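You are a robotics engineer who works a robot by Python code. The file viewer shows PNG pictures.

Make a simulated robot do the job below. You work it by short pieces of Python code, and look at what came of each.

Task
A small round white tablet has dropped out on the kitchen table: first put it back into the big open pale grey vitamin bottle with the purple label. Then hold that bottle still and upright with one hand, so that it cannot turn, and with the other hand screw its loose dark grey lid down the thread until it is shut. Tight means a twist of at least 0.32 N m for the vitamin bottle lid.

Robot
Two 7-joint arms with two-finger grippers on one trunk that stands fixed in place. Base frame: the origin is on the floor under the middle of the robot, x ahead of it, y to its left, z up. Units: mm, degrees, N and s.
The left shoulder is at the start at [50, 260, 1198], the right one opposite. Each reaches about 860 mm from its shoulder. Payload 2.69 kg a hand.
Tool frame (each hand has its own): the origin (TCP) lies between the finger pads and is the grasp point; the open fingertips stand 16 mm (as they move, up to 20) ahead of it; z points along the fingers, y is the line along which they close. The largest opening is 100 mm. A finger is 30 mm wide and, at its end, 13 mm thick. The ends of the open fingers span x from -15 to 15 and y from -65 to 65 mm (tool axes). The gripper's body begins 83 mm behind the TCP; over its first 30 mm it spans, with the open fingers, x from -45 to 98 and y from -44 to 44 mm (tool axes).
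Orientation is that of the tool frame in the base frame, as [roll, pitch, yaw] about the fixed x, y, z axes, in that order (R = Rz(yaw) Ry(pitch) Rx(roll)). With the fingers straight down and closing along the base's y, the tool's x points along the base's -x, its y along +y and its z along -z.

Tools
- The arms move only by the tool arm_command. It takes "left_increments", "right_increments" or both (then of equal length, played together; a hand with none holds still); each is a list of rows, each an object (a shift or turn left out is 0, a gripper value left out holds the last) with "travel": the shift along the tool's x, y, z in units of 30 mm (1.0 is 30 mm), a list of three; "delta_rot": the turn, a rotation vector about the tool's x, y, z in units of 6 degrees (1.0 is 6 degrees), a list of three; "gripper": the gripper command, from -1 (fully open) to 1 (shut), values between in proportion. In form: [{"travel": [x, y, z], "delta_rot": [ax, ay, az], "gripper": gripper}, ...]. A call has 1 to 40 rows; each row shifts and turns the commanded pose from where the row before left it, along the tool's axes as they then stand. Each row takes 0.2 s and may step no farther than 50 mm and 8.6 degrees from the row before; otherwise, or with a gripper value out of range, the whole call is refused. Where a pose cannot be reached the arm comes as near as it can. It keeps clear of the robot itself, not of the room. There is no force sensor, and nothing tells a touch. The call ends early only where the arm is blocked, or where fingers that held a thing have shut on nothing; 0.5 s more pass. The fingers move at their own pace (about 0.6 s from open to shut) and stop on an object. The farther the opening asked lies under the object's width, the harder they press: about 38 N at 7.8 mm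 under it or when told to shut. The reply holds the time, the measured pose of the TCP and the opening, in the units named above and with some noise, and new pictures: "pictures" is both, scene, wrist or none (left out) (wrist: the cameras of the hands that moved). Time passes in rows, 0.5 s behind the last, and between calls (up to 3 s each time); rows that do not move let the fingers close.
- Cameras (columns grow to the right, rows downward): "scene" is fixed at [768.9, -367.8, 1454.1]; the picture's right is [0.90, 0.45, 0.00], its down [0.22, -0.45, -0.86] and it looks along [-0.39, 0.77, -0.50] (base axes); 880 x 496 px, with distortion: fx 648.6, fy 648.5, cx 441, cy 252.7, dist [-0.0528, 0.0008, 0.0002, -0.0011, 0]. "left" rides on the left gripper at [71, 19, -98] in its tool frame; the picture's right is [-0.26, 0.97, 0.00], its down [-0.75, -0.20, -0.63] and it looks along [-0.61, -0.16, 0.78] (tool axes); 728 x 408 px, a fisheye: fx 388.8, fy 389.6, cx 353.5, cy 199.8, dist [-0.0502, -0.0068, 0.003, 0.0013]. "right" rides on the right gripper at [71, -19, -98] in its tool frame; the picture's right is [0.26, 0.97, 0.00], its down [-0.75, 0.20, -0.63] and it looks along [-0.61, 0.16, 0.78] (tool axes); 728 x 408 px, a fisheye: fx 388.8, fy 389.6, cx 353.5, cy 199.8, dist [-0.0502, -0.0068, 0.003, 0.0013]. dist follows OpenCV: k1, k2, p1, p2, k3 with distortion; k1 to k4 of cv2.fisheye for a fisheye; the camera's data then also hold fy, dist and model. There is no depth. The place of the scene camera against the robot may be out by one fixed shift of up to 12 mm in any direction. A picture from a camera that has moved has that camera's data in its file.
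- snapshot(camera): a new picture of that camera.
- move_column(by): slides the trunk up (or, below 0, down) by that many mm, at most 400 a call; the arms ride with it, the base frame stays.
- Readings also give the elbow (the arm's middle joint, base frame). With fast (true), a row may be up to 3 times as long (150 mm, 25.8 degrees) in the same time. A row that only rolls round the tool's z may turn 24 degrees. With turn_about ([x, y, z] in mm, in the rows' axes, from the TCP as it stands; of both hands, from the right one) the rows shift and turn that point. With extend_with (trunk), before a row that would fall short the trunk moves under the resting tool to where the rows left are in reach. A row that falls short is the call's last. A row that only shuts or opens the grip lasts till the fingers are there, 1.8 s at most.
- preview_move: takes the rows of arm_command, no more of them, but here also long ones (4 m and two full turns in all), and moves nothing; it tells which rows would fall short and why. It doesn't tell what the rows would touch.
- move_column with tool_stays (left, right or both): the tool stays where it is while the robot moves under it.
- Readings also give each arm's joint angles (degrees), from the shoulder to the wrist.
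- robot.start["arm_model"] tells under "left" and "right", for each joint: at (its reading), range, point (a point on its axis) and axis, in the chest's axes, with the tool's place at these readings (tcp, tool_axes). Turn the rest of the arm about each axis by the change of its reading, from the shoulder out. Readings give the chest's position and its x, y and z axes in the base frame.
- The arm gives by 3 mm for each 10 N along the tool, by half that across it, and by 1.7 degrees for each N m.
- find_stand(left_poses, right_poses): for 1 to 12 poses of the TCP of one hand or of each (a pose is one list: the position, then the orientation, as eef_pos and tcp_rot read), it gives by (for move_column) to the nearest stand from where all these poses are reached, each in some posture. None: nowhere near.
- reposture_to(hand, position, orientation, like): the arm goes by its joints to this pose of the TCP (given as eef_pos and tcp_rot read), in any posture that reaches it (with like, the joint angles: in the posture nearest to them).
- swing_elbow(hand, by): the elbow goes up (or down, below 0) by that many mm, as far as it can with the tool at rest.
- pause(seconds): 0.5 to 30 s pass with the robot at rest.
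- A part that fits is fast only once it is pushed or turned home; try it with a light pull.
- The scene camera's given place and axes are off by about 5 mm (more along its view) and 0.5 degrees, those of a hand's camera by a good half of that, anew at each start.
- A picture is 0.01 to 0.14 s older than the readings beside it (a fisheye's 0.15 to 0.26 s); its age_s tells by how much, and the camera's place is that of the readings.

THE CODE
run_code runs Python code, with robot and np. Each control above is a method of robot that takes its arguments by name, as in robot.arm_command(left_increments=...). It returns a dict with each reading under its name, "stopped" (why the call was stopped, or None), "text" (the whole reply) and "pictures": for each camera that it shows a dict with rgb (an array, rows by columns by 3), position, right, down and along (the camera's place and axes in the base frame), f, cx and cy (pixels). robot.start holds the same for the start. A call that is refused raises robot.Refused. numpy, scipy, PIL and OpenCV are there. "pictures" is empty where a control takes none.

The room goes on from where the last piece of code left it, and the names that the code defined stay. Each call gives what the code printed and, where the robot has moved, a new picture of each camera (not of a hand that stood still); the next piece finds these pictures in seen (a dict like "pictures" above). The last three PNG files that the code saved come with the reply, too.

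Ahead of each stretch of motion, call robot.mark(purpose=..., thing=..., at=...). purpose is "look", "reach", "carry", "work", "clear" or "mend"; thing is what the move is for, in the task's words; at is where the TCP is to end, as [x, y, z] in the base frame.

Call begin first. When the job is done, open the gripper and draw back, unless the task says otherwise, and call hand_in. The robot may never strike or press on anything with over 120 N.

Request:
begin()

```text
The code runs in /workdir/runs/start0.
time: 0.0
left_eef_pos: [276.3, 347.8, 1239.6]
left_tcp_rot: [-179.9, -0.1, -180.0]
left_grip_width: 99.8
left_joint angles: [7.9, 116.1, 30.4, 122.9, -45.9, 103.9, -136.0]
left_elbow: [44.9, 551.8, 1353.1]
right_eef_pos: [376.2, 14.6, 1198.2]
right_tcp_rot: [-180.0, 0.1, -179.9]
right_grip_width: 99.8
right_joint angles: [123.3, 10.4, -91.2, 93.7, -57.0, 92.7, -96.3]
right_elbow: [325.6, -303.1, 1377.8]
trunk travel left (down, up): [-256.0, 66.0]
chest position: [0.4, 0.9, 1198.5]
chest axes: [[1.0, 0.0, 0.0], [0.0, 1.0, 0.0], [0.0, 0.0, 1.0]]
at 0 s; pictures: scene, right, left
```

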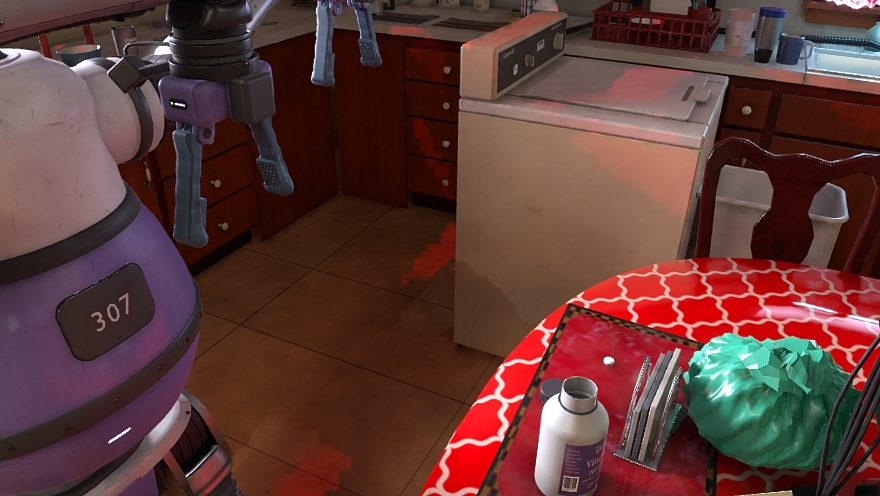

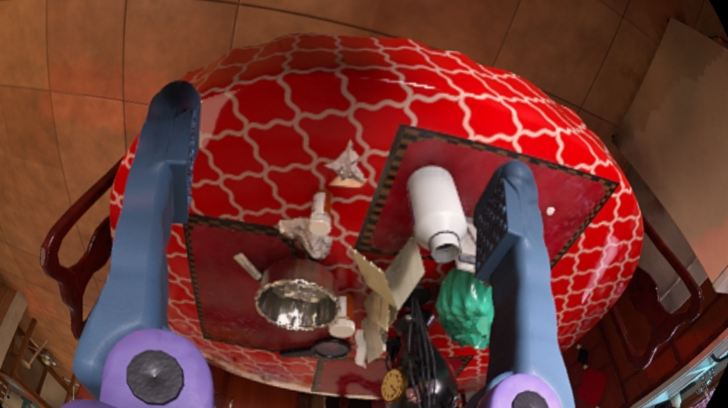

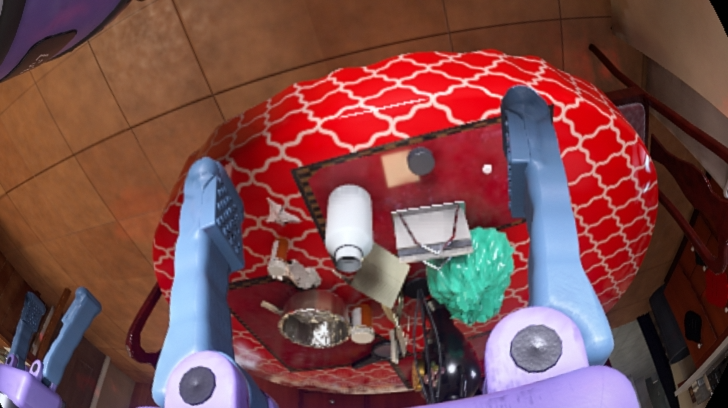

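```python
import cv2, json
from PIL import Image
s=robot.start
for k,v in s.items():
    if k not in('pictures',):
        print(k, v)
for c,p in s['pictures'].items():
    print(c,{k:(v if k!='rgb' else v.shape) for k,v in p.items()})
def crop(p,box,sc,name):
    im=Image.fromarray(p['rgb']).crop(box)
    im=im.resize((im.width*sc,im.height*sc),Image.BICUBIC); im.save(name)
P0=s['pictures']
crop(P0['scene'],(480,300,740,496),5,'a.png')
crop(P0['left'],(280,110,540,310),5,'b.png')
crop(P0['right'],(340,110,620,310),5,'c.png')
```

```text
stopped None
text time: 0.0
left_eef_pos: [276.3, 347.8, 1239.6]
left_tcp_rot: [-179.9, -0.1, -180.0]
left_grip_width: 99.8
left_joint angles: [7.9, 116.1, 30.4, 122.9, -45.9, 103.9, -136.0]
left_elbow: [44.9, 551.8, 1353.1]
right_eef_pos: [376.2, 14.6, 1198.2]
right_tcp_rot: [-180.0, 0.1, -179.9]
right_grip_width: 99.8
right_joint angles: [123.3, 10.4, -91.2, 93.7, -57.0, 92.7, -96.3]
right_elbow: [325.6, -303.1, 1377.8]
trunk travel left (down, up): [-256.0, 66.0]
chest position: [0.4, 0.9, 1198.5]
chest axes: [[1.0, 0.0, 0.0], [0.0, 1.0, 0.0], [0.0, 0.0, 1.0]]
time 0.0
left_eef_pos [276.3, 347.8, 1239.6]
left_tcp_rot [-179.9, -0.1, -180.0]
left_grip_width 99.8
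left_joint angles [7.9, 116.1, 30.4, 122.9, -45.9, 103.9, -136.0]
left_elbow [44.9, 551.8, 1353.1]
right_eef_pos [376.2, 14.6, 1198.2]
right_tcp_rot [-180.0, 0.1, -179.9]
right_grip_width 99.8
right_joint angles [123.3, 10.4, -91.2, 93.7, -57.0, 92.7, -96.3]
right_elbow [325.6, -303.1, 1377.8]
trunk travel left (down, up) [-256.0, 66.0]
chest position [0.4, 0.9, 1198.5]
chest axes [[1.0, 0.0, 0.0], [0.0, 1.0, 0.0], [0.0, 0.0, 1.0]]
arm_model {'left': {'at': [7.92, 116.12, 30.42, 122.87, -45.92, 103.94, -135.98], 'range': [[-66.0, 170.0], [-23.0, 147.0], [-147.0, 147.0], [2.0, 144.0], [-164.0, 164.0], [-115.0, 115.0], [-172.0, 172.0]], 'point': [[50.0, 191.4, 0.0], [50.0, 260.0, 0.0], [44.0, 348.9, 43.2], [45.8, 551.8, 155.3], [124.8, 495.4, 193.5], [276.7, 348.7, 246.0], [276.7, 348.7, 191.0]], 'axis': [[0.0, -1.0, 0.0], [0.9905, 0.0, 0.1377], [0.0606, -0.8979, -0.436], [0.6081, 0.3796, -0.6972], [-0.6977, 0.6745, -0.2413], [0.6951, 0.719, -0.0001], [-0.0003, 0.0004, 1.0]], 'slides': [False, False, False, False, False, False, False], 'tcp': [276.7, 348.6, 41.0], 'tool_axes': [[-1.0, 0.0002, -0.0003], [0.0002, 1.0, -0.0004], [0.0003, -0.0004, -1.0]]}, 'right': {'at': [123.28, 10.42, -91.22, 93.66, -57.02, 92.66, -96.29], 'range': [[-66.0, 170.0], [-23.0, 147.0], [-147.0, 147.0], [2.0, 144.0], [-164.0, 164.0], [-115.0, 115.0], [-172.0, 172.0]], 'point': [[50.0, -191.4, 0.0], [50.0, -260.0, 0.0], [131.4, -277.9, 53.4], [324.6, -300.0, 179.7], [352.5, -200.7, 195.4], [376.4, 15.3, 205.6], [376.4, 15.4, 150.6]], 'axis': [[0.0, -1.0, 0.0], [0.5487, 0.0, -0.836], [0.8222, -0.1808, 0.5397], [-0.5454, 0.0209, 0.8379], [0.11, 0.9928, 0.0469], [-0.9939, 0.1101, -0.0001], [0.0001, 0.0004, -1.0]], 'slides': [False, False, False, False, False, False, False], 'tcp': [376.4, 15.4, 0.6],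 'tool_axes': [[-1.0, 0.0006, -0.0001], [0.0006, 1.0, 0.0004], [0.0001, 0.0004, -1.0]]}}
scene {'position': array([ 768.9, -367.8, 1454.1]), 'right': array([0.8952, 0.4457, 0.    ]), 'down': array([ 0.2241, -0.4501, -0.8644]), 'along': array([-0.3853,  0.7738, -0.5029]), 'f': 648.6, 'cx': 441.0, 'cy': 252.7, 'fy': 648.5, 'dist': array([-0.0528,  0.0008,  0.0002, -0.0011,  0.    ]), 'model': 'radial', 'age_s': 0.073, 'rgb': (496, 880, 3)}
right {'position': array([ 304.3,   -2.6, 1297.1]), 'right': array([-2.568e-01,  9.664e-01, -6.000e-04]), 'down': array([0.7508, 0.1998, 0.6296]), 'along': array([ 0.6086,  0.1613, -0.7769]), 'f': 388.8, 'cx': 353.5, 'cy': 199.8, 'fy': 389.6, 'dist': array([-0.0502, -0.0068,  0.003 ,  0.0013]), 'model': 'fisheye', 'age_s': 0.216, 'rgb': (408, 728, 3)}
left {'position': array([ 205.3,  367.5, 1337. ]), 'right': array([ 2.580e-01,  9.661e-01, -7.000e-04]), 'down': array([ 0.751 , -0.2001,  0.6293]), 'along': array([ 0.6079, -0.1628, -0.7772]), 'f': 388.8, 'cx': 353.5, 'cy': 199.8, 'fy': 389.6, 'dist': array([-0.0502, -0.0068,  0.003 ,  0.0013]), 'model': 'fisheye', 'age_s': 0.217, 'rgb': (408, 728, 3)}
at 0 s; pictures: a.png, b.png, c.png
```

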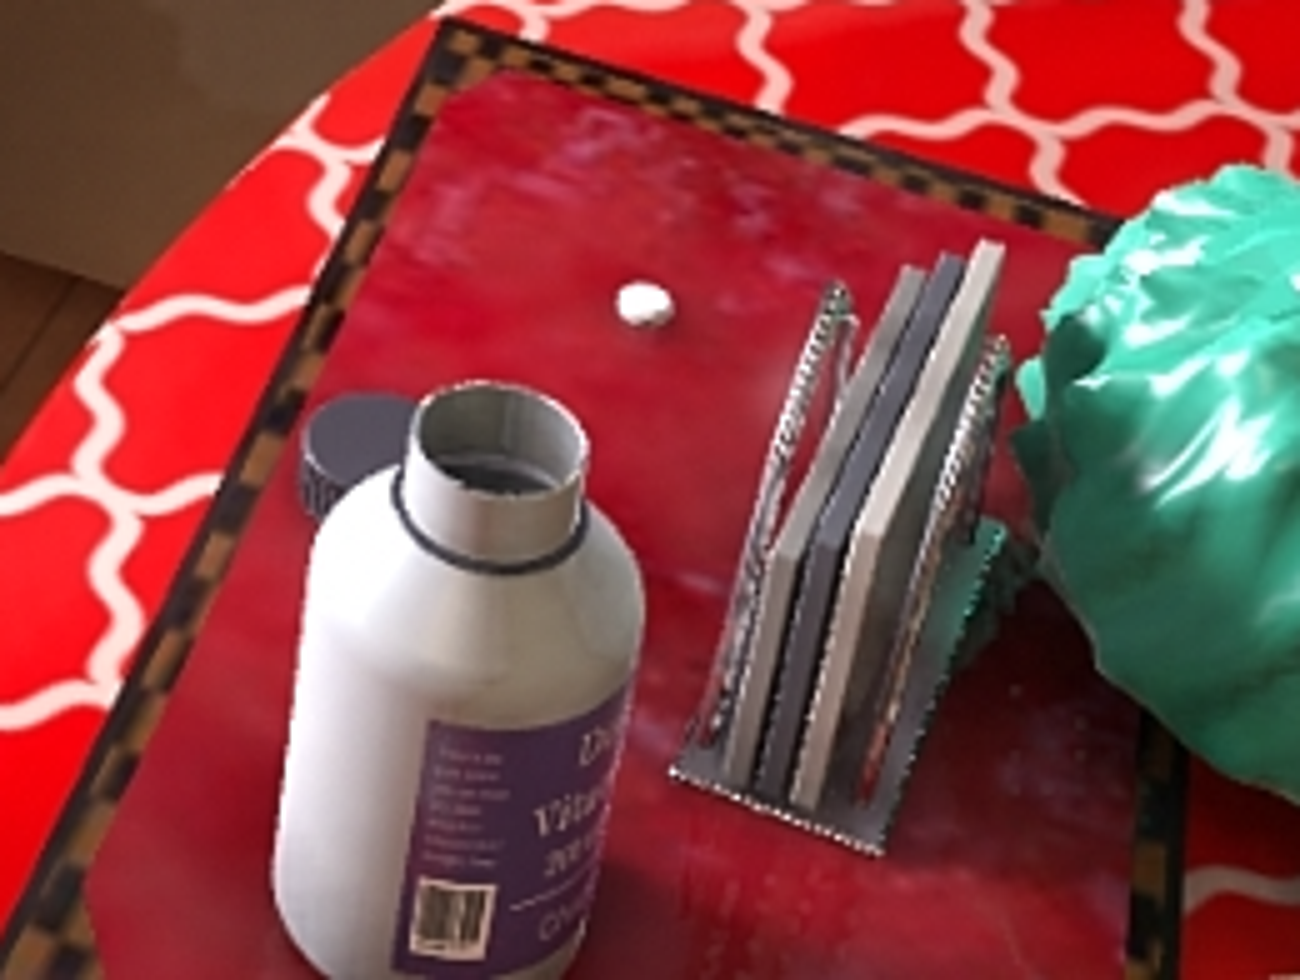

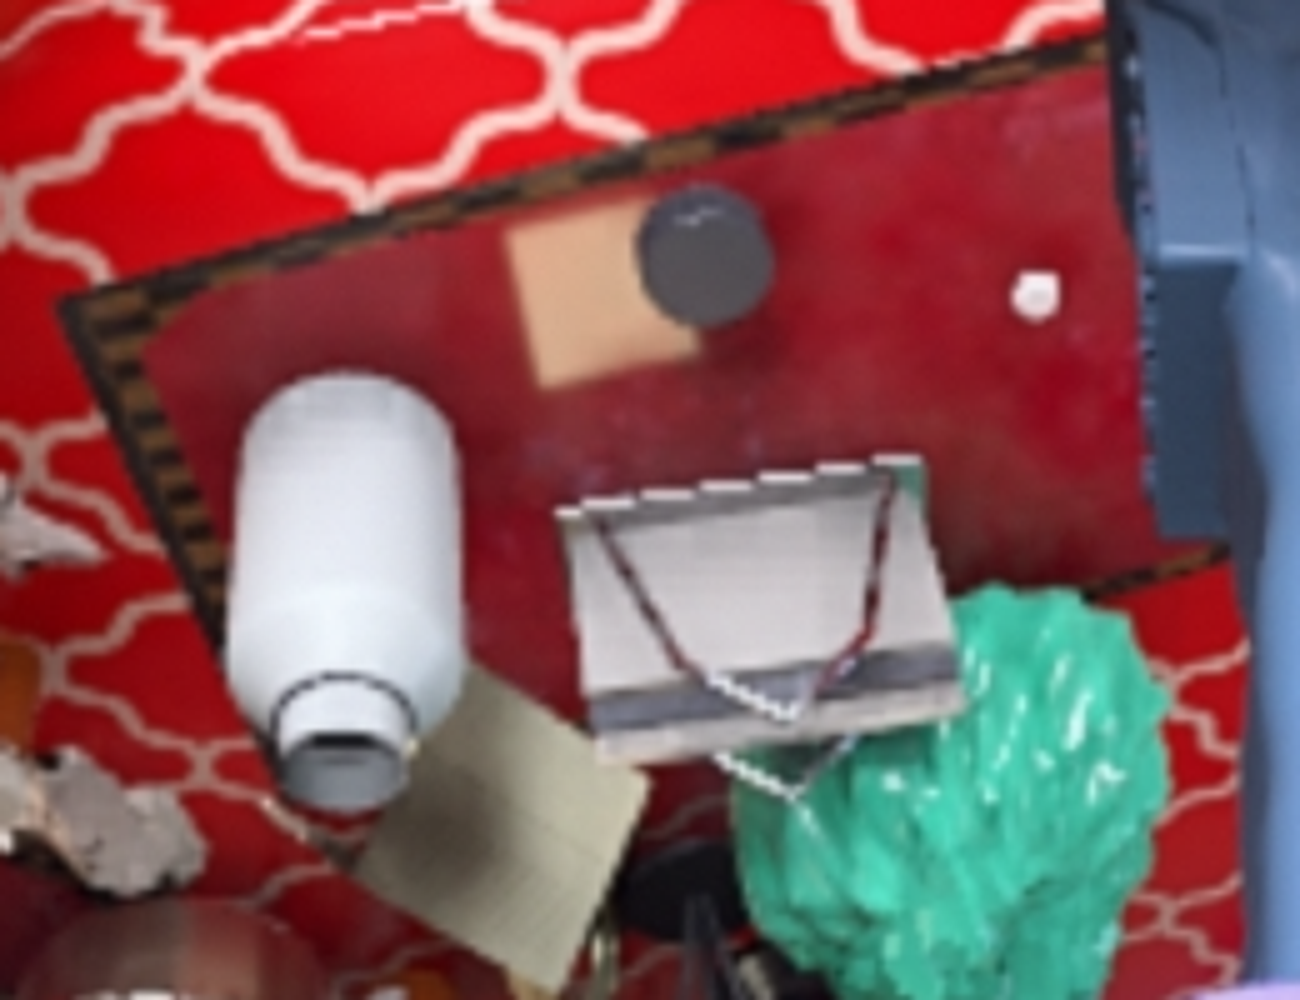

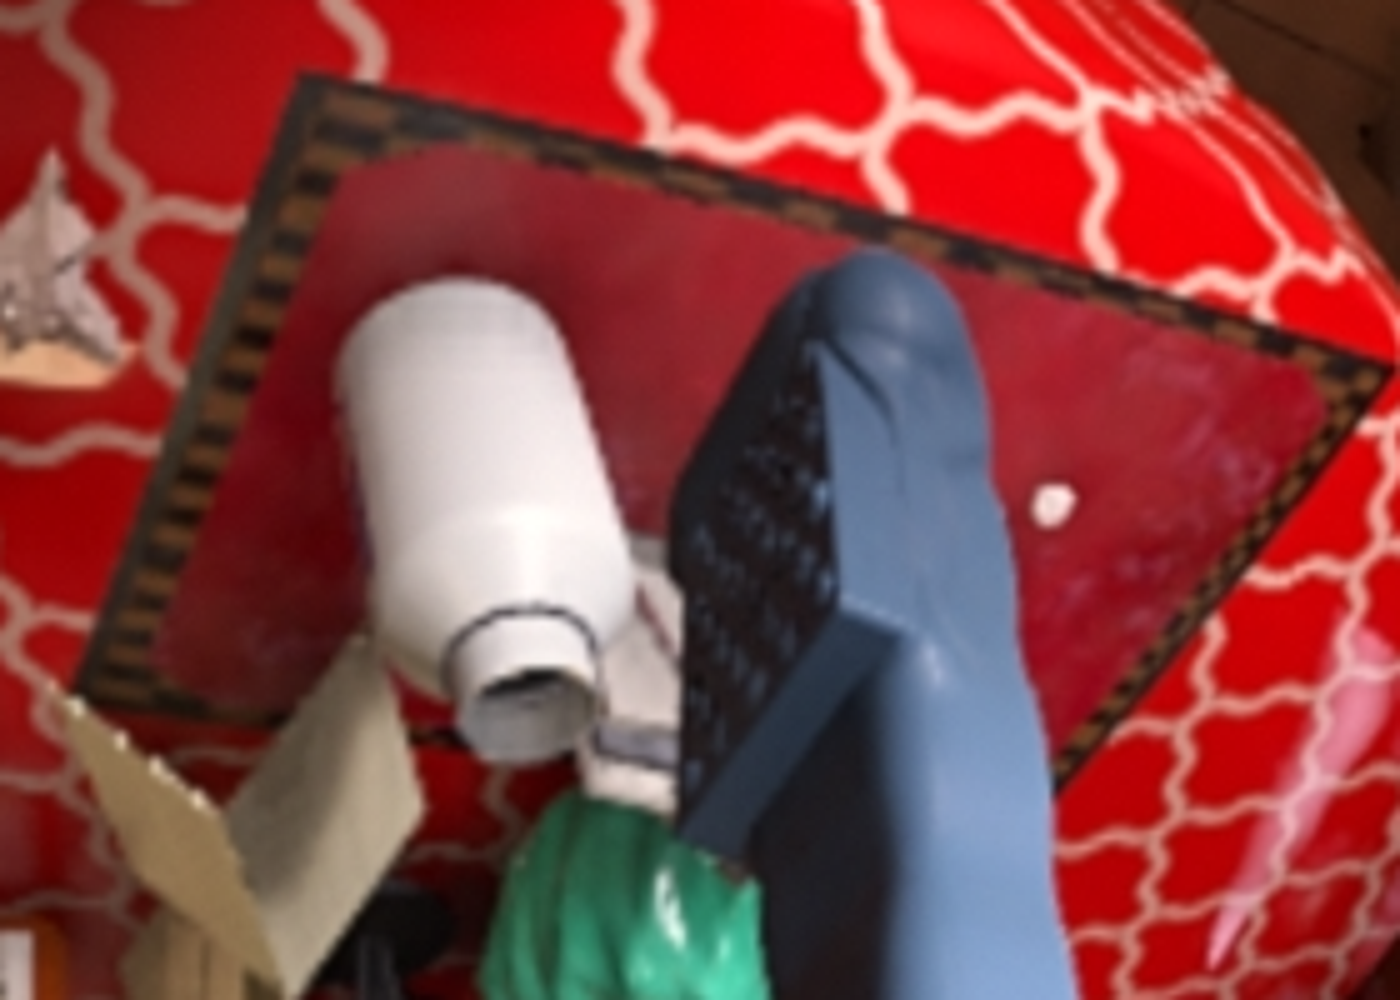

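```python
from scipy.spatial.transform import Rotation as Rot
from scipy.optimize import least_squares
np.set_printoptions(precision=1,suppress=True)
def KD(p): return np.array([[p['f'],0,p['cx']],[0,p['fy'],p['cy']],[0,0,1.]]),np.array(p['dist'],float)
def CR(p): return np.array([p['right'],p['down'],p['along']],float).T
def ray(p,u,v):
    K,D=KD(p); pt=np.array([[[u,v]]],float)
    if p['model']=='fisheye': q=cv2.fisheye.undistortPoints(pt,K,D)[0,0]
    else: q=cv2.undistortPoints(pt,K,D)[0,0]
    d=CR(p)@np.array([q[0],q[1],1.]); return np.array(p['position'],float),d/np.linalg.norm(d)
def proj(p,X):
    X=np.atleast_2d(np.array(X,float)); K,D=KD(p)
    Xc=(X-np.array(p['position']))@CR(p)
    if p['model']=='fisheye': uv,_=cv2.fisheye.projectPoints(Xc[None],np.zeros(3),np.zeros(3),K,D); return uv[0]
    uv,_=cv2.projectPoints(Xc,np.zeros(3),np.zeros(3),K,D); return uv[:,0]
def tri(obs):
    A=np.zeros((3,3));b=np.zeros(3);rs=[ray(*o) for o in obs]
    for o,d in rs:
        M=np.eye(3)-np.outer(d,d);A+=M;b+=M@o
    X=np.linalg.solve(A,b)
    return X,[float(np.linalg.norm(np.cross(X-o,d))) for o,d in rs]
def onz(p,u,v,z):
    o,d=ray(p,u,v); return o+d*(z-o[2])/d[2]
def cp(box,sc,x,y): return (box[0]+(x+.5)/sc-.5, box[1]+(y+.5)/sc-.5)
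S,L,R_=P0['scene'],P0['left'],P0['right']
sa=lambda x,y:(S,)+cp((480,300),5,x,y)
la=lambda x,y:(L,)+cp((280,110),5,x,y)
ra=lambda x,y:(R_,)+cp((340,110),5,x,y)
print('tablet',tri([sa(644,304),la(1036,295),ra(1053,506)]), tri([la(1036,295),ra(1053,506)]))
print('mouth',tri([sa(498,440),la(342,773),ra(527,716)]),tri([la(342,773),ra(527,716)]))
print('lid top',tri([sa(366,440),la(706,268)]))
print('mat corner near right',tri([la(58,303),ra(300,72)]))
print('mat corner near left',tri([sa(443,17),ra(1397,368)]))
print('napkin base corner',tri([sa(670,772),la(559,515)]))
print('napkin top',tri([sa(990,243),la(963,712)]),tri([sa(868,535),la(603,764)]))
```

```text
tablet (array([647.6, 504.9, 760.5]), [2.4232306802643957, 2.776894504507023, 3.593488588486106]) (array([655.1, 510. , 751.6]), [0.2453638200719014, 0.24536382007161442])
mouth (array([657.6, 233.4, 921.4]), [3.238569239366165, 3.985851988004401, 5.437829664710548]) (array([668.6, 234.3, 911.1]), [0.5852662665956533, 0.5852662665956749])
lid top (array([589.5, 382.9, 779.4]), [3.159524759661939, 3.1595247596619473])
mat corner near right (array([572.7, 146.3, 736.6]), [1.98712450076554, 1.9871245007655374])
mat corner near left (array([536.3, 634.8, 762.7]), [0.18110095444619478, 0.18110095444624413])
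napkin base corner (array([703.7, 309.2, 760.8]), [2.4926078115122263, 2.4926078115122707])
napkin top (array([748.7, 447.2, 864.7]), [1.2332934883979494, 1.2332934883979594]) (array([739.9, 312.2, 862.1]), [1.4699892813156865, 1.4699892813156032])
at 0 s; pictures: none, as the robot has not moved
```

```python
def ortho(p,z,xr=(400,950),yr=(-100,700),res=1.0):
    xs=np.arange(xr[1],xr[0],-res); ys=np.arange(yr[1],yr[0],-res)
    X,Y=np.meshgrid(xs,ys,indexing='ij')
    Pw=np.stack([X.ravel(),Y.ravel(),np.full(X.size,z)],1)
    uv=proj(p,Pw).reshape(X.shape+(2,)).astype(np.float32)
    return cv2.remap(p['rgb'],uv[...,0],uv[...,1],cv2.INTER_CUBIC)
def grid(im,xr=(400,950),yr=(-100,700),res=1.0,step=100):
    im=im.copy()
    for x in range(int(np.ceil(xr[0]/step))*step,int(xr[1]),step):
        r=int((xr[1]-x)/res); cv2.line(im,(0,r),(im.shape[1],r),(0,255,255),1); cv2.putText(im,str(x),(2,r-2),0,.4,(0,255,255))
    for y in range(int(np.ceil(yr[0]/step))*step,int(yr[1]),step):
        c=int((yr[1]-y)/res); cv2.line(im,(c,0),(c,im.shape[0]),(0,255,255),1); cv2.putText(im,str(y),(c+2,12),0,.4,(0,255,255))
    return im
def avgsnap(cam,n=6):
    ps=[robot.snapshot(camera=cam)['pictures'][cam] for _ in range(n)]
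    p=dict(ps[-1]); p['rgb']=np.mean([q['rgb'] for q in ps],0).round().astype(np.uint8)
    for k in('position','right','down','along'): p[k]=np.mean([q[k] for q in ps],0)
    p['spread']=np.std([q['position'] for q in ps],0)
    return p
r=robot.snapshot(camera='left'); print(r['text']); print(r['pictures']['left']['position'],r.keys())
for n,p in zip('abc',(S,L,R_)): Image.fromarray(grid(ortho(p,752,res=.7),res=.7)).save(n+'.png')
```

```text
taken
[ 205.3  367.5 1337. ] dict_keys(['stopped', 'text', 'taken', 'pictures'])
at 0 s; pictures: a.png, b.png, c.png
```

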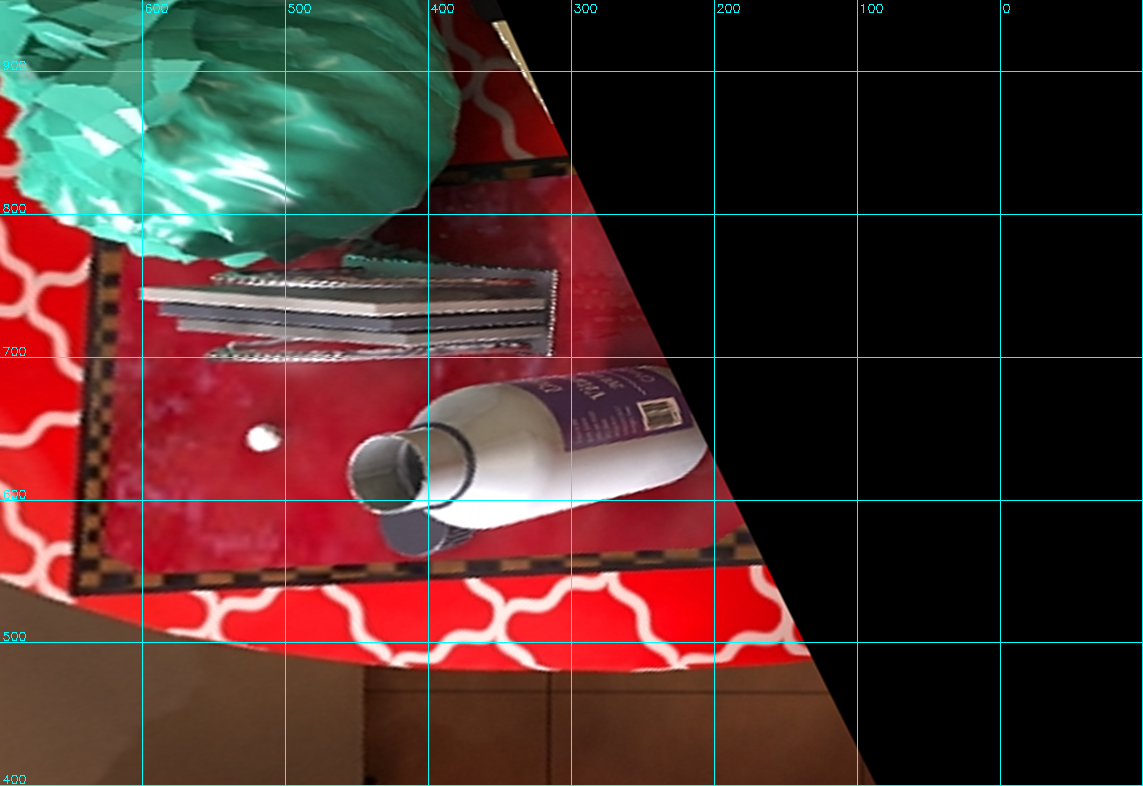

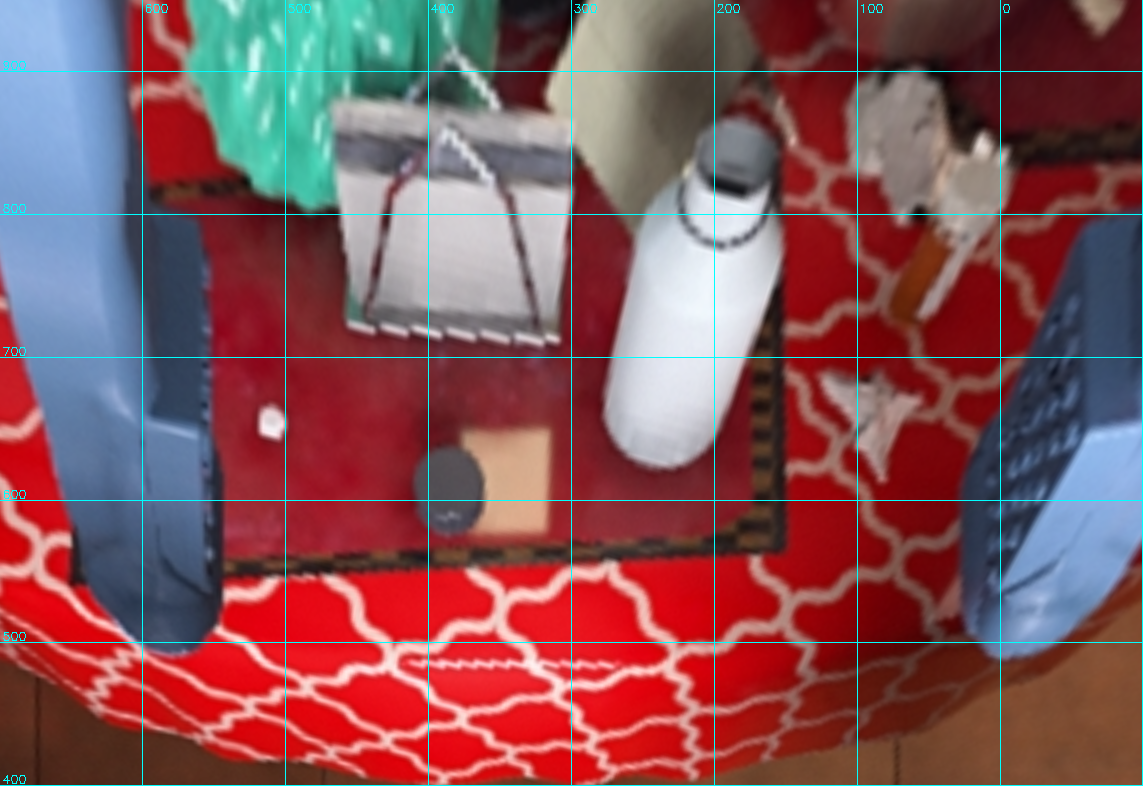

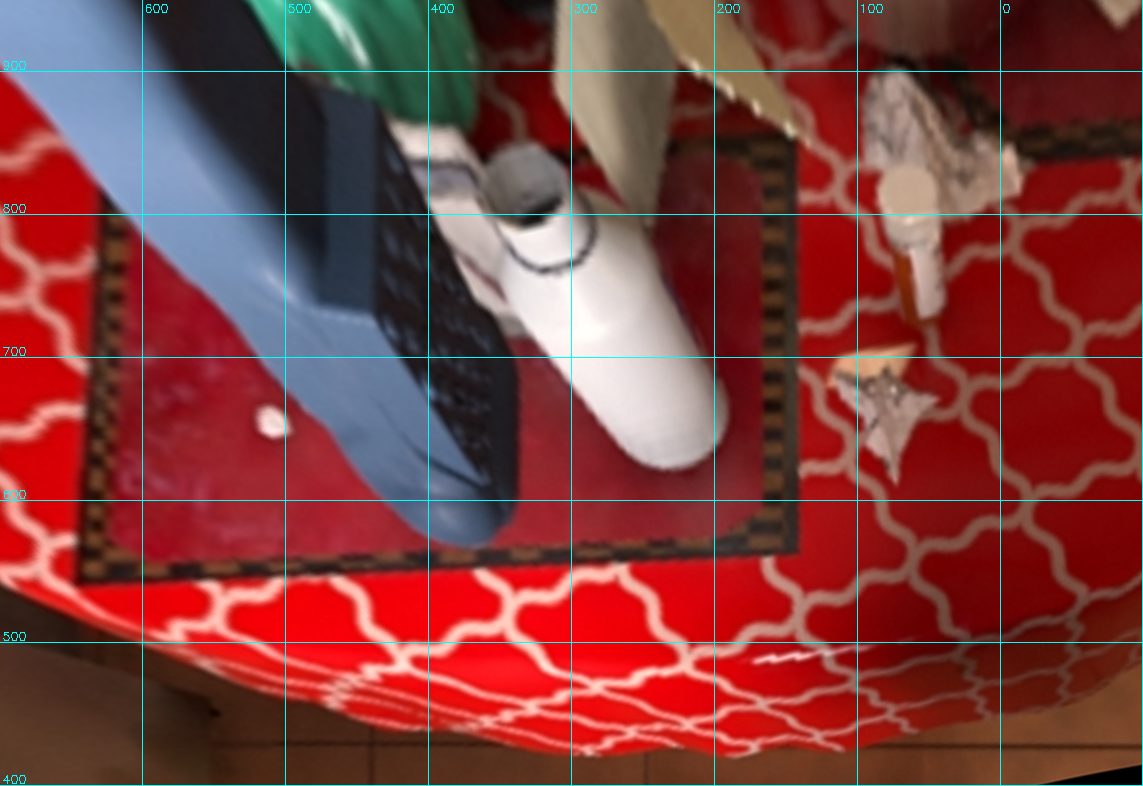

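```python
AM=s['arm_model']
def fk(side,q,chest=np.array([0,0,1198.5])):
    m=AM[side]; Rm=np.eye(3); t=np.zeros(3); pts=[]
    for i in range(7):
        a=np.array(m['axis'][i],float); a/=np.linalg.norm(a); p=np.array(m['point'][i],float)
        pts.append(Rm@p+t+chest)
        Ri=Rot.from_rotvec(a*np.radians(q[i]-m['at'][i])).as_matrix()
        t=Rm@(p-Ri@p)+t; Rm=Rm@Ri
    return Rm@np.array(m['tcp'])+t+chest, Rm@np.array(m['tool_axes']).T, np.array(pts)
def ik(side,P,Rt,q0,cz=1198.5,w=0.02):
    rg=np.array(AM[side]['range']); q0=np.clip(np.array(q0,float),rg[:,0]+.5,rg[:,1]-.5)
    def f(q):
        p,Rm,_=fk(side,q,np.array([0,0,cz]))
        return np.r_[p-P, 300*Rot.from_matrix(Rm@Rt.T).as_rotvec(), w*(q-q0)]
    r=least_squares(f,q0,bounds=(rg[:,0],rg[:,1]))
    return r.x,np.linalg.norm(r.fun[:6])
for sd in('left','right'):
    pt=np.array(AM[sd]['point']); print(np.linalg.norm(pt[3]-pt[1]),np.linalg.norm(pt[5]-pt[3]))
    q=np.array(AM[sd]['at'])
    for q4 in (2,15,30,45,60):
        q[3]=q4; pp=fk(sd,q)[2]; print(q4,np.linalg.norm(pp[5]-pp[1]).round(),end='; ')
def E(rpy): return Rot.from_euler('xyz',rpy,degrees=True).as_matrix()
def rpy(Rm): return Rot.from_matrix(Rm).as_euler('xyz',degrees=True)
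def Rz(a): return Rot.from_euler('z',a,degrees=True).as_matrix()
def Ry(a): return Rot.from_euler('y',a,degrees=True).as_matrix()
DOWN=np.diag([-1.,1,-1])
def Rdown(yaw,lean=0): return Rz(yaw)@Ry(-lean)@DOWN   # lean>0: fingers point outward along heading yaw
def Rside(head,tilt=0): # fingers horizontal along heading, camera (tool x) up
    return Rz(head)@Ry(tilt)@np.array([[0,0,1],[0,-1,0],[1,0,0.]]).T
print(Rdown(0,20),Rside(0,10),np.linalg.det(Rside(0,10)))
pose=lambda P,Rm:[float(x) for x in list(P)+list(rpy(Rm))]
for lean in(0,10,20):
    print(lean,robot.find_stand(left_poses=[pose([655,510,768],Rdown(20,lean)),pose([595,385,770],Rdown(0)),pose([665,234,970],Rdown(0))],right_poses=[pose([665,234,815],Rside(40,5)),pose([580,163,825],Rside(40,5))])['text'])
print('envelope',tri([la(472,661),ra(365,632)]),tri([la(648,775),ra(424,805)]))
print('other env',tri([la(270,800),ra(47,683)]))
print('crumple',tri([(L,268,197),(R_,350,139)]),tri([(L,300,220),(R_,364,181)]))
```

```text
330.57974832103673 320.610215058722
2 651.0; 15 650.0; 30 638.0; 45 616.0; 60 583.0; 330.6013460347674 320.57470268254167
2 651.0; 15 650.0; 30 638.0; 45 616.0; 60 583.0; [[-0.9  0.   0.3]
 [ 0.   1.   0. ]
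 [-0.3  0.  -0.9]] [[ 0.2  0.   1. ]
 [ 0.  -1.   0. ]
 [ 1.   0.  -0.2]] 1.0000000000000002
0 by: None
10 by: None
20 by: None
envelope (array([803.6, 254.4, 735.1]), [1.1360763060482515, 1.1360763060480574]) (array([895.6, 317.9, 739.2]), [0.8993385909221827, 0.8993385909221246])
other env (array([874.7, 138.8, 728.3]), [1.1559196203662827, 1.1559196203663296])
crumple (array([623.6,  75.8, 733.3]), [1.9628277186998024, 1.9628277186998333]) (array([696. , 120.5, 738.8]), [0.5819570824422228, 0.5819570824420164])
at 0 s; pictures: scene
```

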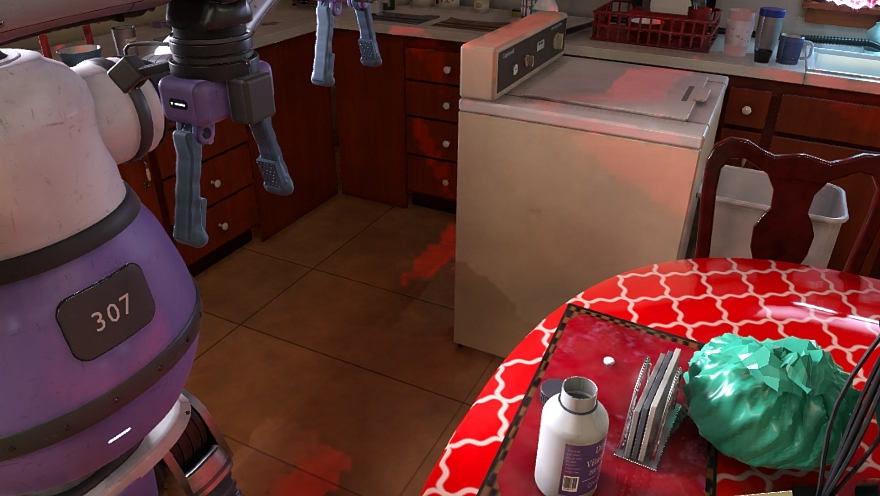

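```python
for lean in(0,10,15,20,30):
    print('tab',lean,robot.find_stand(left_poses=[pose([655,510,768],Rdown(20,lean))])['text'])
print('lid',robot.find_stand(left_poses=[pose([595,385,770],Rdown(0))])['text'])
for z in (910,940,970): print('above',z,robot.find_stand(left_poses=[pose([665,234,z],Rdown(0))])['text'])
for t in (0,5,15,25):
  for h in (30,40,55):
    print('side',t,h,robot.find_stand(right_poses=[pose([665,234,815],Rside(h,t))])['text'])
def multi(side,P,Rt,cz,n=25,seed=0):
    rs=np.random.RandomState(seed); rg=np.array(AM[side]['range']); out=[]
    for i in range(n):
        q,e=ik(side,np.array(P,float),Rt,rs.uniform(rg[:,0],rg[:,1]) if i else AM[side]['at'],cz,w=0.002)
        if e<1: out.append((q,fk(side,q,np.array([0,0,cz]))[2][3]))
    return out
for q,el in multi('right',[665,234,815],Rside(40,5),1020): print(q,el)
```

```text
tab 0 by: None
tab 10 by: None
tab 15 by: -200.0
tab 20 by: -200.0
tab 30 by: -200.0
lid by: -200.0
above 910 by: -100.0
above 940 by: 0.0
above 970 by: 0.0
code5:8: UserWarning: Gimbal lock detected. Setting third angle to zero since it is not possible to uniquely determine all angles.
  print('side',t,h,robot.find_stand(right_poses=[pose([665,234,815],Rside(h,t))])['text'])
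side 0 30 by: -200.0
side 0 40 by: -200.0
side 0 55 by: None
side 5 30 by: -200.0
side 5 40 by: -200.0
side 5 55 by: -200.0
side 15 30 by: -200.0
side 15 40 by: -200.0
side 15 55 by: -200.0
side 25 30 by: -200.0
side 25 40 by: -200.0
side 25 55 by: None
[ 62.6 -14.1 -79.1  46.  -34.1 -19.2 -85.1] [ 331.8 -160.8  878.4]
[ 59.3 -14.9 -71.9  46.  -33.3 -17.3 -94.3] [ 323.1 -156.8  864.9]
[  77.8  -15.4 -111.4   46.   151.3   27.4  128. ] [ 354.6 -154.4  946.8]
[ 57.5 -15.5 -68.   46.  147.6  16.2  80.2] [ 318.1 -153.9  858.2]
[  47.7  -21.8  -43.9   46.   -14.9  -11.2 -145.6] [ 282.4 -124.4  827.9]
[ 59.6 -14.8 -72.7  46.  -33.5 -17.5 -93.3] [ 324.  -157.3  866.2]
[  75.7  -14.7 -106.8   46.   -30.1  -26.4  -56.2] [ 353.2 -157.6  936.9]
[  51.3  -18.8  -53.5   46.   -24.8  -12.8 -124.5] [ 297.1 -138.2  837.2]
[  88.7  -22.7 -138.6   46.   -18.9  -32.8  -28.1] [ 349.  -120.6  998.4]
[  52.4  -18.1  -56.1   46.   -26.8  -13.4 -119.4] [ 301.1 -141.5  840.5]
[  47.   -22.5  -41.8   46.   -12.2  -11.  -150.7] [ 279.2 -121.2  826.4]
[ 56.1 -16.1 -64.7  46.  148.7  15.4  75.3] [ 313.6 -151.   852.9]
[  46.5  -23.   -40.5   46.   -10.4  -10.9 -154. ] [ 277.2 -119.1  825.6]
[  46.5  -23.   -40.5   46.   -10.4  -10.9 -154. ] [ 277.2 -119.1  825.6]
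at 0 s; pictures: scene
```

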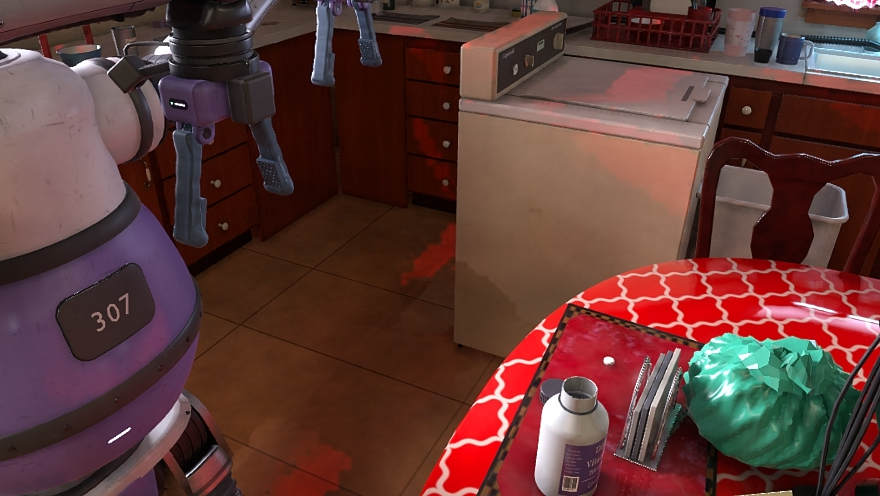

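```python
import warnings; warnings.filterwarnings('ignore')
for cz in (1000,1020,1040,1060,1080):
    print('cz',cz)
    for nm,P,Rt in (('tab',[657,510,765],Rdown(20,20)),('lid',[597,385,765],Rdown(0)),('above',[668,234,935],Rdown(0)),('on',[668,234,905],Rdown(0))):
        q,e=ik('left',np.array(P,float),Rt,[90,45,-80,45,0,100,-20],cz,w=0.002)
        q2,e2=ik('left',np.array(P,float),Rt,AM['left']['at'],cz,w=0.002)
        print('  ',nm,q,round(e,1),q2,round(e2,1),fk('left',q2,np.array([0,0,cz]))[2][3])
    for t in(5,12):
        q,e=ik('right',np.array([668,234,815.]),Rside(38,t),AM['right']['at'],cz,w=0.002); print('   R',t,q,round(e,1))
print(robot.find_stand(left_poses=[pose([657,510,765],Rdown(20,20)),pose([597,385,765],Rdown(0)),pose([668,234,935],Rdown(0))],right_poses=[pose([668,234,815],Rside(38,10))])['text'])
```

```text
cz 1000
   tab [  97.6   49.5 -114.    58.   -85.9   59.7 -150.4] 0.0 [ -66.   142.8   22.8   58.   -48.8   43.5 -159. ] 0.0 [ 301.9  453.4 1091.9]
   lid [  96.9   45.  -108.    67.8  -80.4   79.8 -158.9] 0.0 [ -65.9  144.7   35.6   67.8  -53.4   64.3 -165.8] 0.0 [ 308.5  441.3 1097.9]
   above [ 109.1   12.8 -112.9   33.2  -64.6   95.8 -162. ] 0.0 [ -66.   147.    71.1   67.4  -70.    85.7 -148.4] 67.2 [ 314.9  423.8 1110.9]
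   on [ 106.9   14.8 -112.1   37.5  -66.3   92.7 -159.9] 0.0 [ -66.   147.    66.7   69.1  -68.4   81.4 -148.3] 66.4 [ 315.2  424.3 1109.4]
   R 5 [ 65.9 -13.8 -82.1  47.9 -27.2 -23.3 -87. ] 0.0
   R 12 [  51.1  -23.   -37.1   46.4 -164.    21.1    1.1] 26.9
cz 1020
   tab [  95.7   48.9 -114.6   57.2  -85.6   57.4 -150.3] 0.0 [ -66.   147.    13.3   58.5  -36.9   37.9 -163.7] 3.0 [ 313.   435.8 1115.8]
   lid [  95.2   44.7 -108.8   67.3  -80.6   77.5 -159. ] 0.0 [ -66.   147.    30.2   67.8  -48.7   59.9 -167.6] 1.6 [ 314.9  431.2 1119. ]
   above [ 107.7   14.2 -112.3   36.3  -65.8   93.7 -160.5] 0.0 [ -66.   147.    68.2   68.5  -68.9   82.9 -148.3] 66.4 [ 315.1  424.1 1129.9]
   on [ 105.4   15.8 -111.9   39.6  -67.1   90.6 -158.9] 0.0 [ -66.   147.    63.8   70.2  -67.4   78.4 -148.2] 66.8 [ 315.3  424.7 1128.5]
   R 5 [ 62.2 -15.2 -78.2  44.8 -34.3 -20.9 -85.9] 0.0
   R 12 [ 72.9 -14.3 -94.9  46.7  -8.3 -24.4 -88.3] 0.0
cz 1040
   tab [  93.7   48.3 -115.2   56.2  -85.2   55.1 -150.4] 0.0 [ -66.   147.    11.5   61.4  -36.7   34.  -162.9] 12.4 [ 312.8  436.3 1135.5]
   lid [  93.5   44.1 -109.7   66.5  -80.6   75.2 -159.3] 0.0 [ -66.   147.    27.7   70.1  -48.    55.8 -167.4] 10.0 [ 314.7  431.9 1138.4]
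   above [ 106.2   15.3 -111.9   38.6  -66.7   91.6 -159.4] 0.0 [ -66.   147.    65.2   69.7  -67.9   79.9 -148.3] 66.5 [ 315.3  424.5 1148.9]
   on [ 103.9   16.5 -111.9   41.2  -67.9   88.7 -158.2] 0.0 [ -66.   147.    60.9   71.5  -66.4   75.4 -148.2] 68.1 [ 315.5  425.  1147.6]
   R 5 [ 58.6 -17.  -73.5  41.2 -43.5 -18.1 -83.3] 0.0
   R 12 [ 69.2 -15.3 -91.8  43.7 -13.7 -22.6 -88.3] 0.0
cz 1060
   tab [  91.6   47.4 -115.8   54.9  -84.5   52.9 -150.6] 0.0 [ -66.   147.     9.9   64.2  -36.7   30.3 -161.9] 22.9 [ 312.6  436.8 1155.3]
   lid [  91.7   43.5 -110.5   65.5  -80.5   73.  -159.6] 0.0 [ -66.   147.    25.4   72.3  -47.4   51.9 -167.2] 19.3 [ 314.5  432.5 1158. ]
   above [ 104.7   16.2 -111.9   40.4  -67.5   89.6 -158.5] 0.0 [ -66.   147.    62.3   70.9  -66.9   76.9 -148.2] 67.4 [ 315.4  424.8 1168. ]
   on [ 102.3   17.  -112.1   42.3  -68.5   86.7 -157.6] 0.0 [ -66.   147.    58.1   72.7  -65.6   72.3 -148.1] 70.3 [ 315.6  425.5 1166.7]
   R 5 [ 55.8 -19.1 -69.4  36.8 -56.4 -15.4 -76. ] 0.0
   R 12 [ 65.4 -16.7 -88.   40.  -20.2 -20.3 -87.9] 0.0
cz 1080
   tab [  89.5   46.4 -116.4   53.2  -83.7   50.6 -151. ] 0.0 [ -66.   147.     8.4   66.7  -37.1   26.8 -160.8] 34.3 [ 312.3  437.2 1175.1]
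   lid [  89.9   42.6 -111.4   64.2  -80.4   70.7 -160.1] 0.0 [ -66.   147.    23.2   74.5  -47.    48.1 -167. ] 29.4 [ 314.2  433.1 1177.5]
   above [ 103.1   16.8 -112.    41.8  -68.2   87.7 -157.9] 0.0 [ -66.   147.    59.5   72.1  -66.    73.8 -148.1] 69.1 [ 315.5  425.2 1187.1]
   on [ 100.7   17.3 -112.4   43.   -69.    84.8 -157.2] 0.0 [ -66.   147.    55.4   74.   -64.9   69.1 -148. ] 73.3 [ 315.6  425.9 1185.8]
   R 5 [ 56.8 -20.6 -75.1  31.1 -68.3 -16.3 -58.1] 0.0
   R 12 [ 61.6 -18.6 -82.9  35.5 -28.7 -17.3 -86.5] 0.0
by: None
at 0 s; pictures: scene
```

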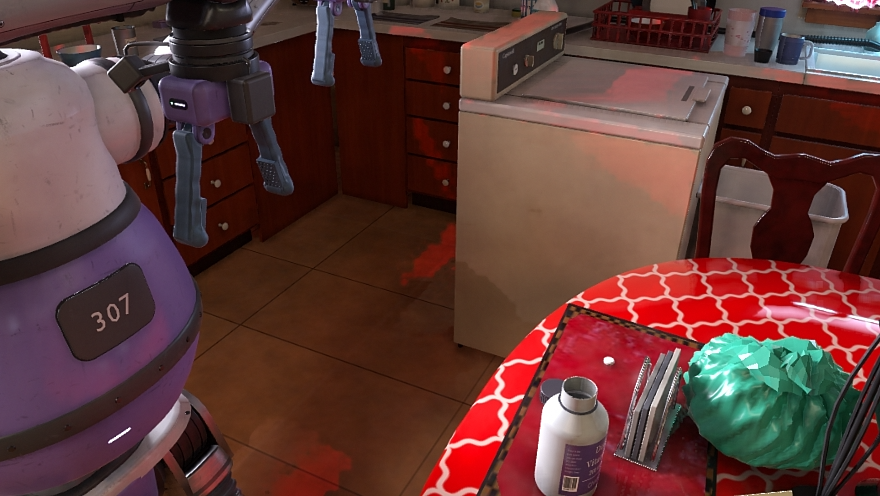

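```python
def toolpts(r,side,pts):
    return np.array(r[side+'_eef_pos'])+np.array(pts,float)@E(r[side+'_tcp_rot']).T
def show(p,box,sc,name,marks=(),lines=(),gain=1.0):
    im=np.array(Image.fromarray(p['rgb']).crop(box).resize(((box[2]-box[0])*sc,(box[3]-box[1])*sc),Image.BICUBIC))
    if gain!=1: im=(255*(im/255.)**(1/gain)).astype(np.uint8)
    T=lambda uv:((np.array(uv)-np.array(box[:2])+.5)*sc-.5)
    for X in marks:
        u=T(proj(p,X)[0]); cv2.drawMarker(im,(int(round(u[0])),int(round(u[1]))),(0,255,0),cv2.MARKER_CROSS,12,1)
    for Xs in lines:
        u=T(proj(p,Xs)); cv2.polylines(im,[(u*16).round().astype(np.int32)],False,(255,255,0),1,cv2.LINE_AA,4)
    Image.fromarray(im).save(name)
tp=[[0,0,0],[0,50,0],[0,-50,0],[0,50,16],[0,-50,16],[0,65,16],[0,-65,16]]
show(S,(100,0,340,260),4,'a.png',toolpts(s,'right',tp),gain=1.6)
show(L,(0,0,728,408),2,'b.png',toolpts(s,'left',tp))
show(R_,(0,0,728,408),2,'c.png',toolpts(s,'right',tp),gain=1.3)
```

```text
at 0 s; pictures: a.png, b.png, c.png
```

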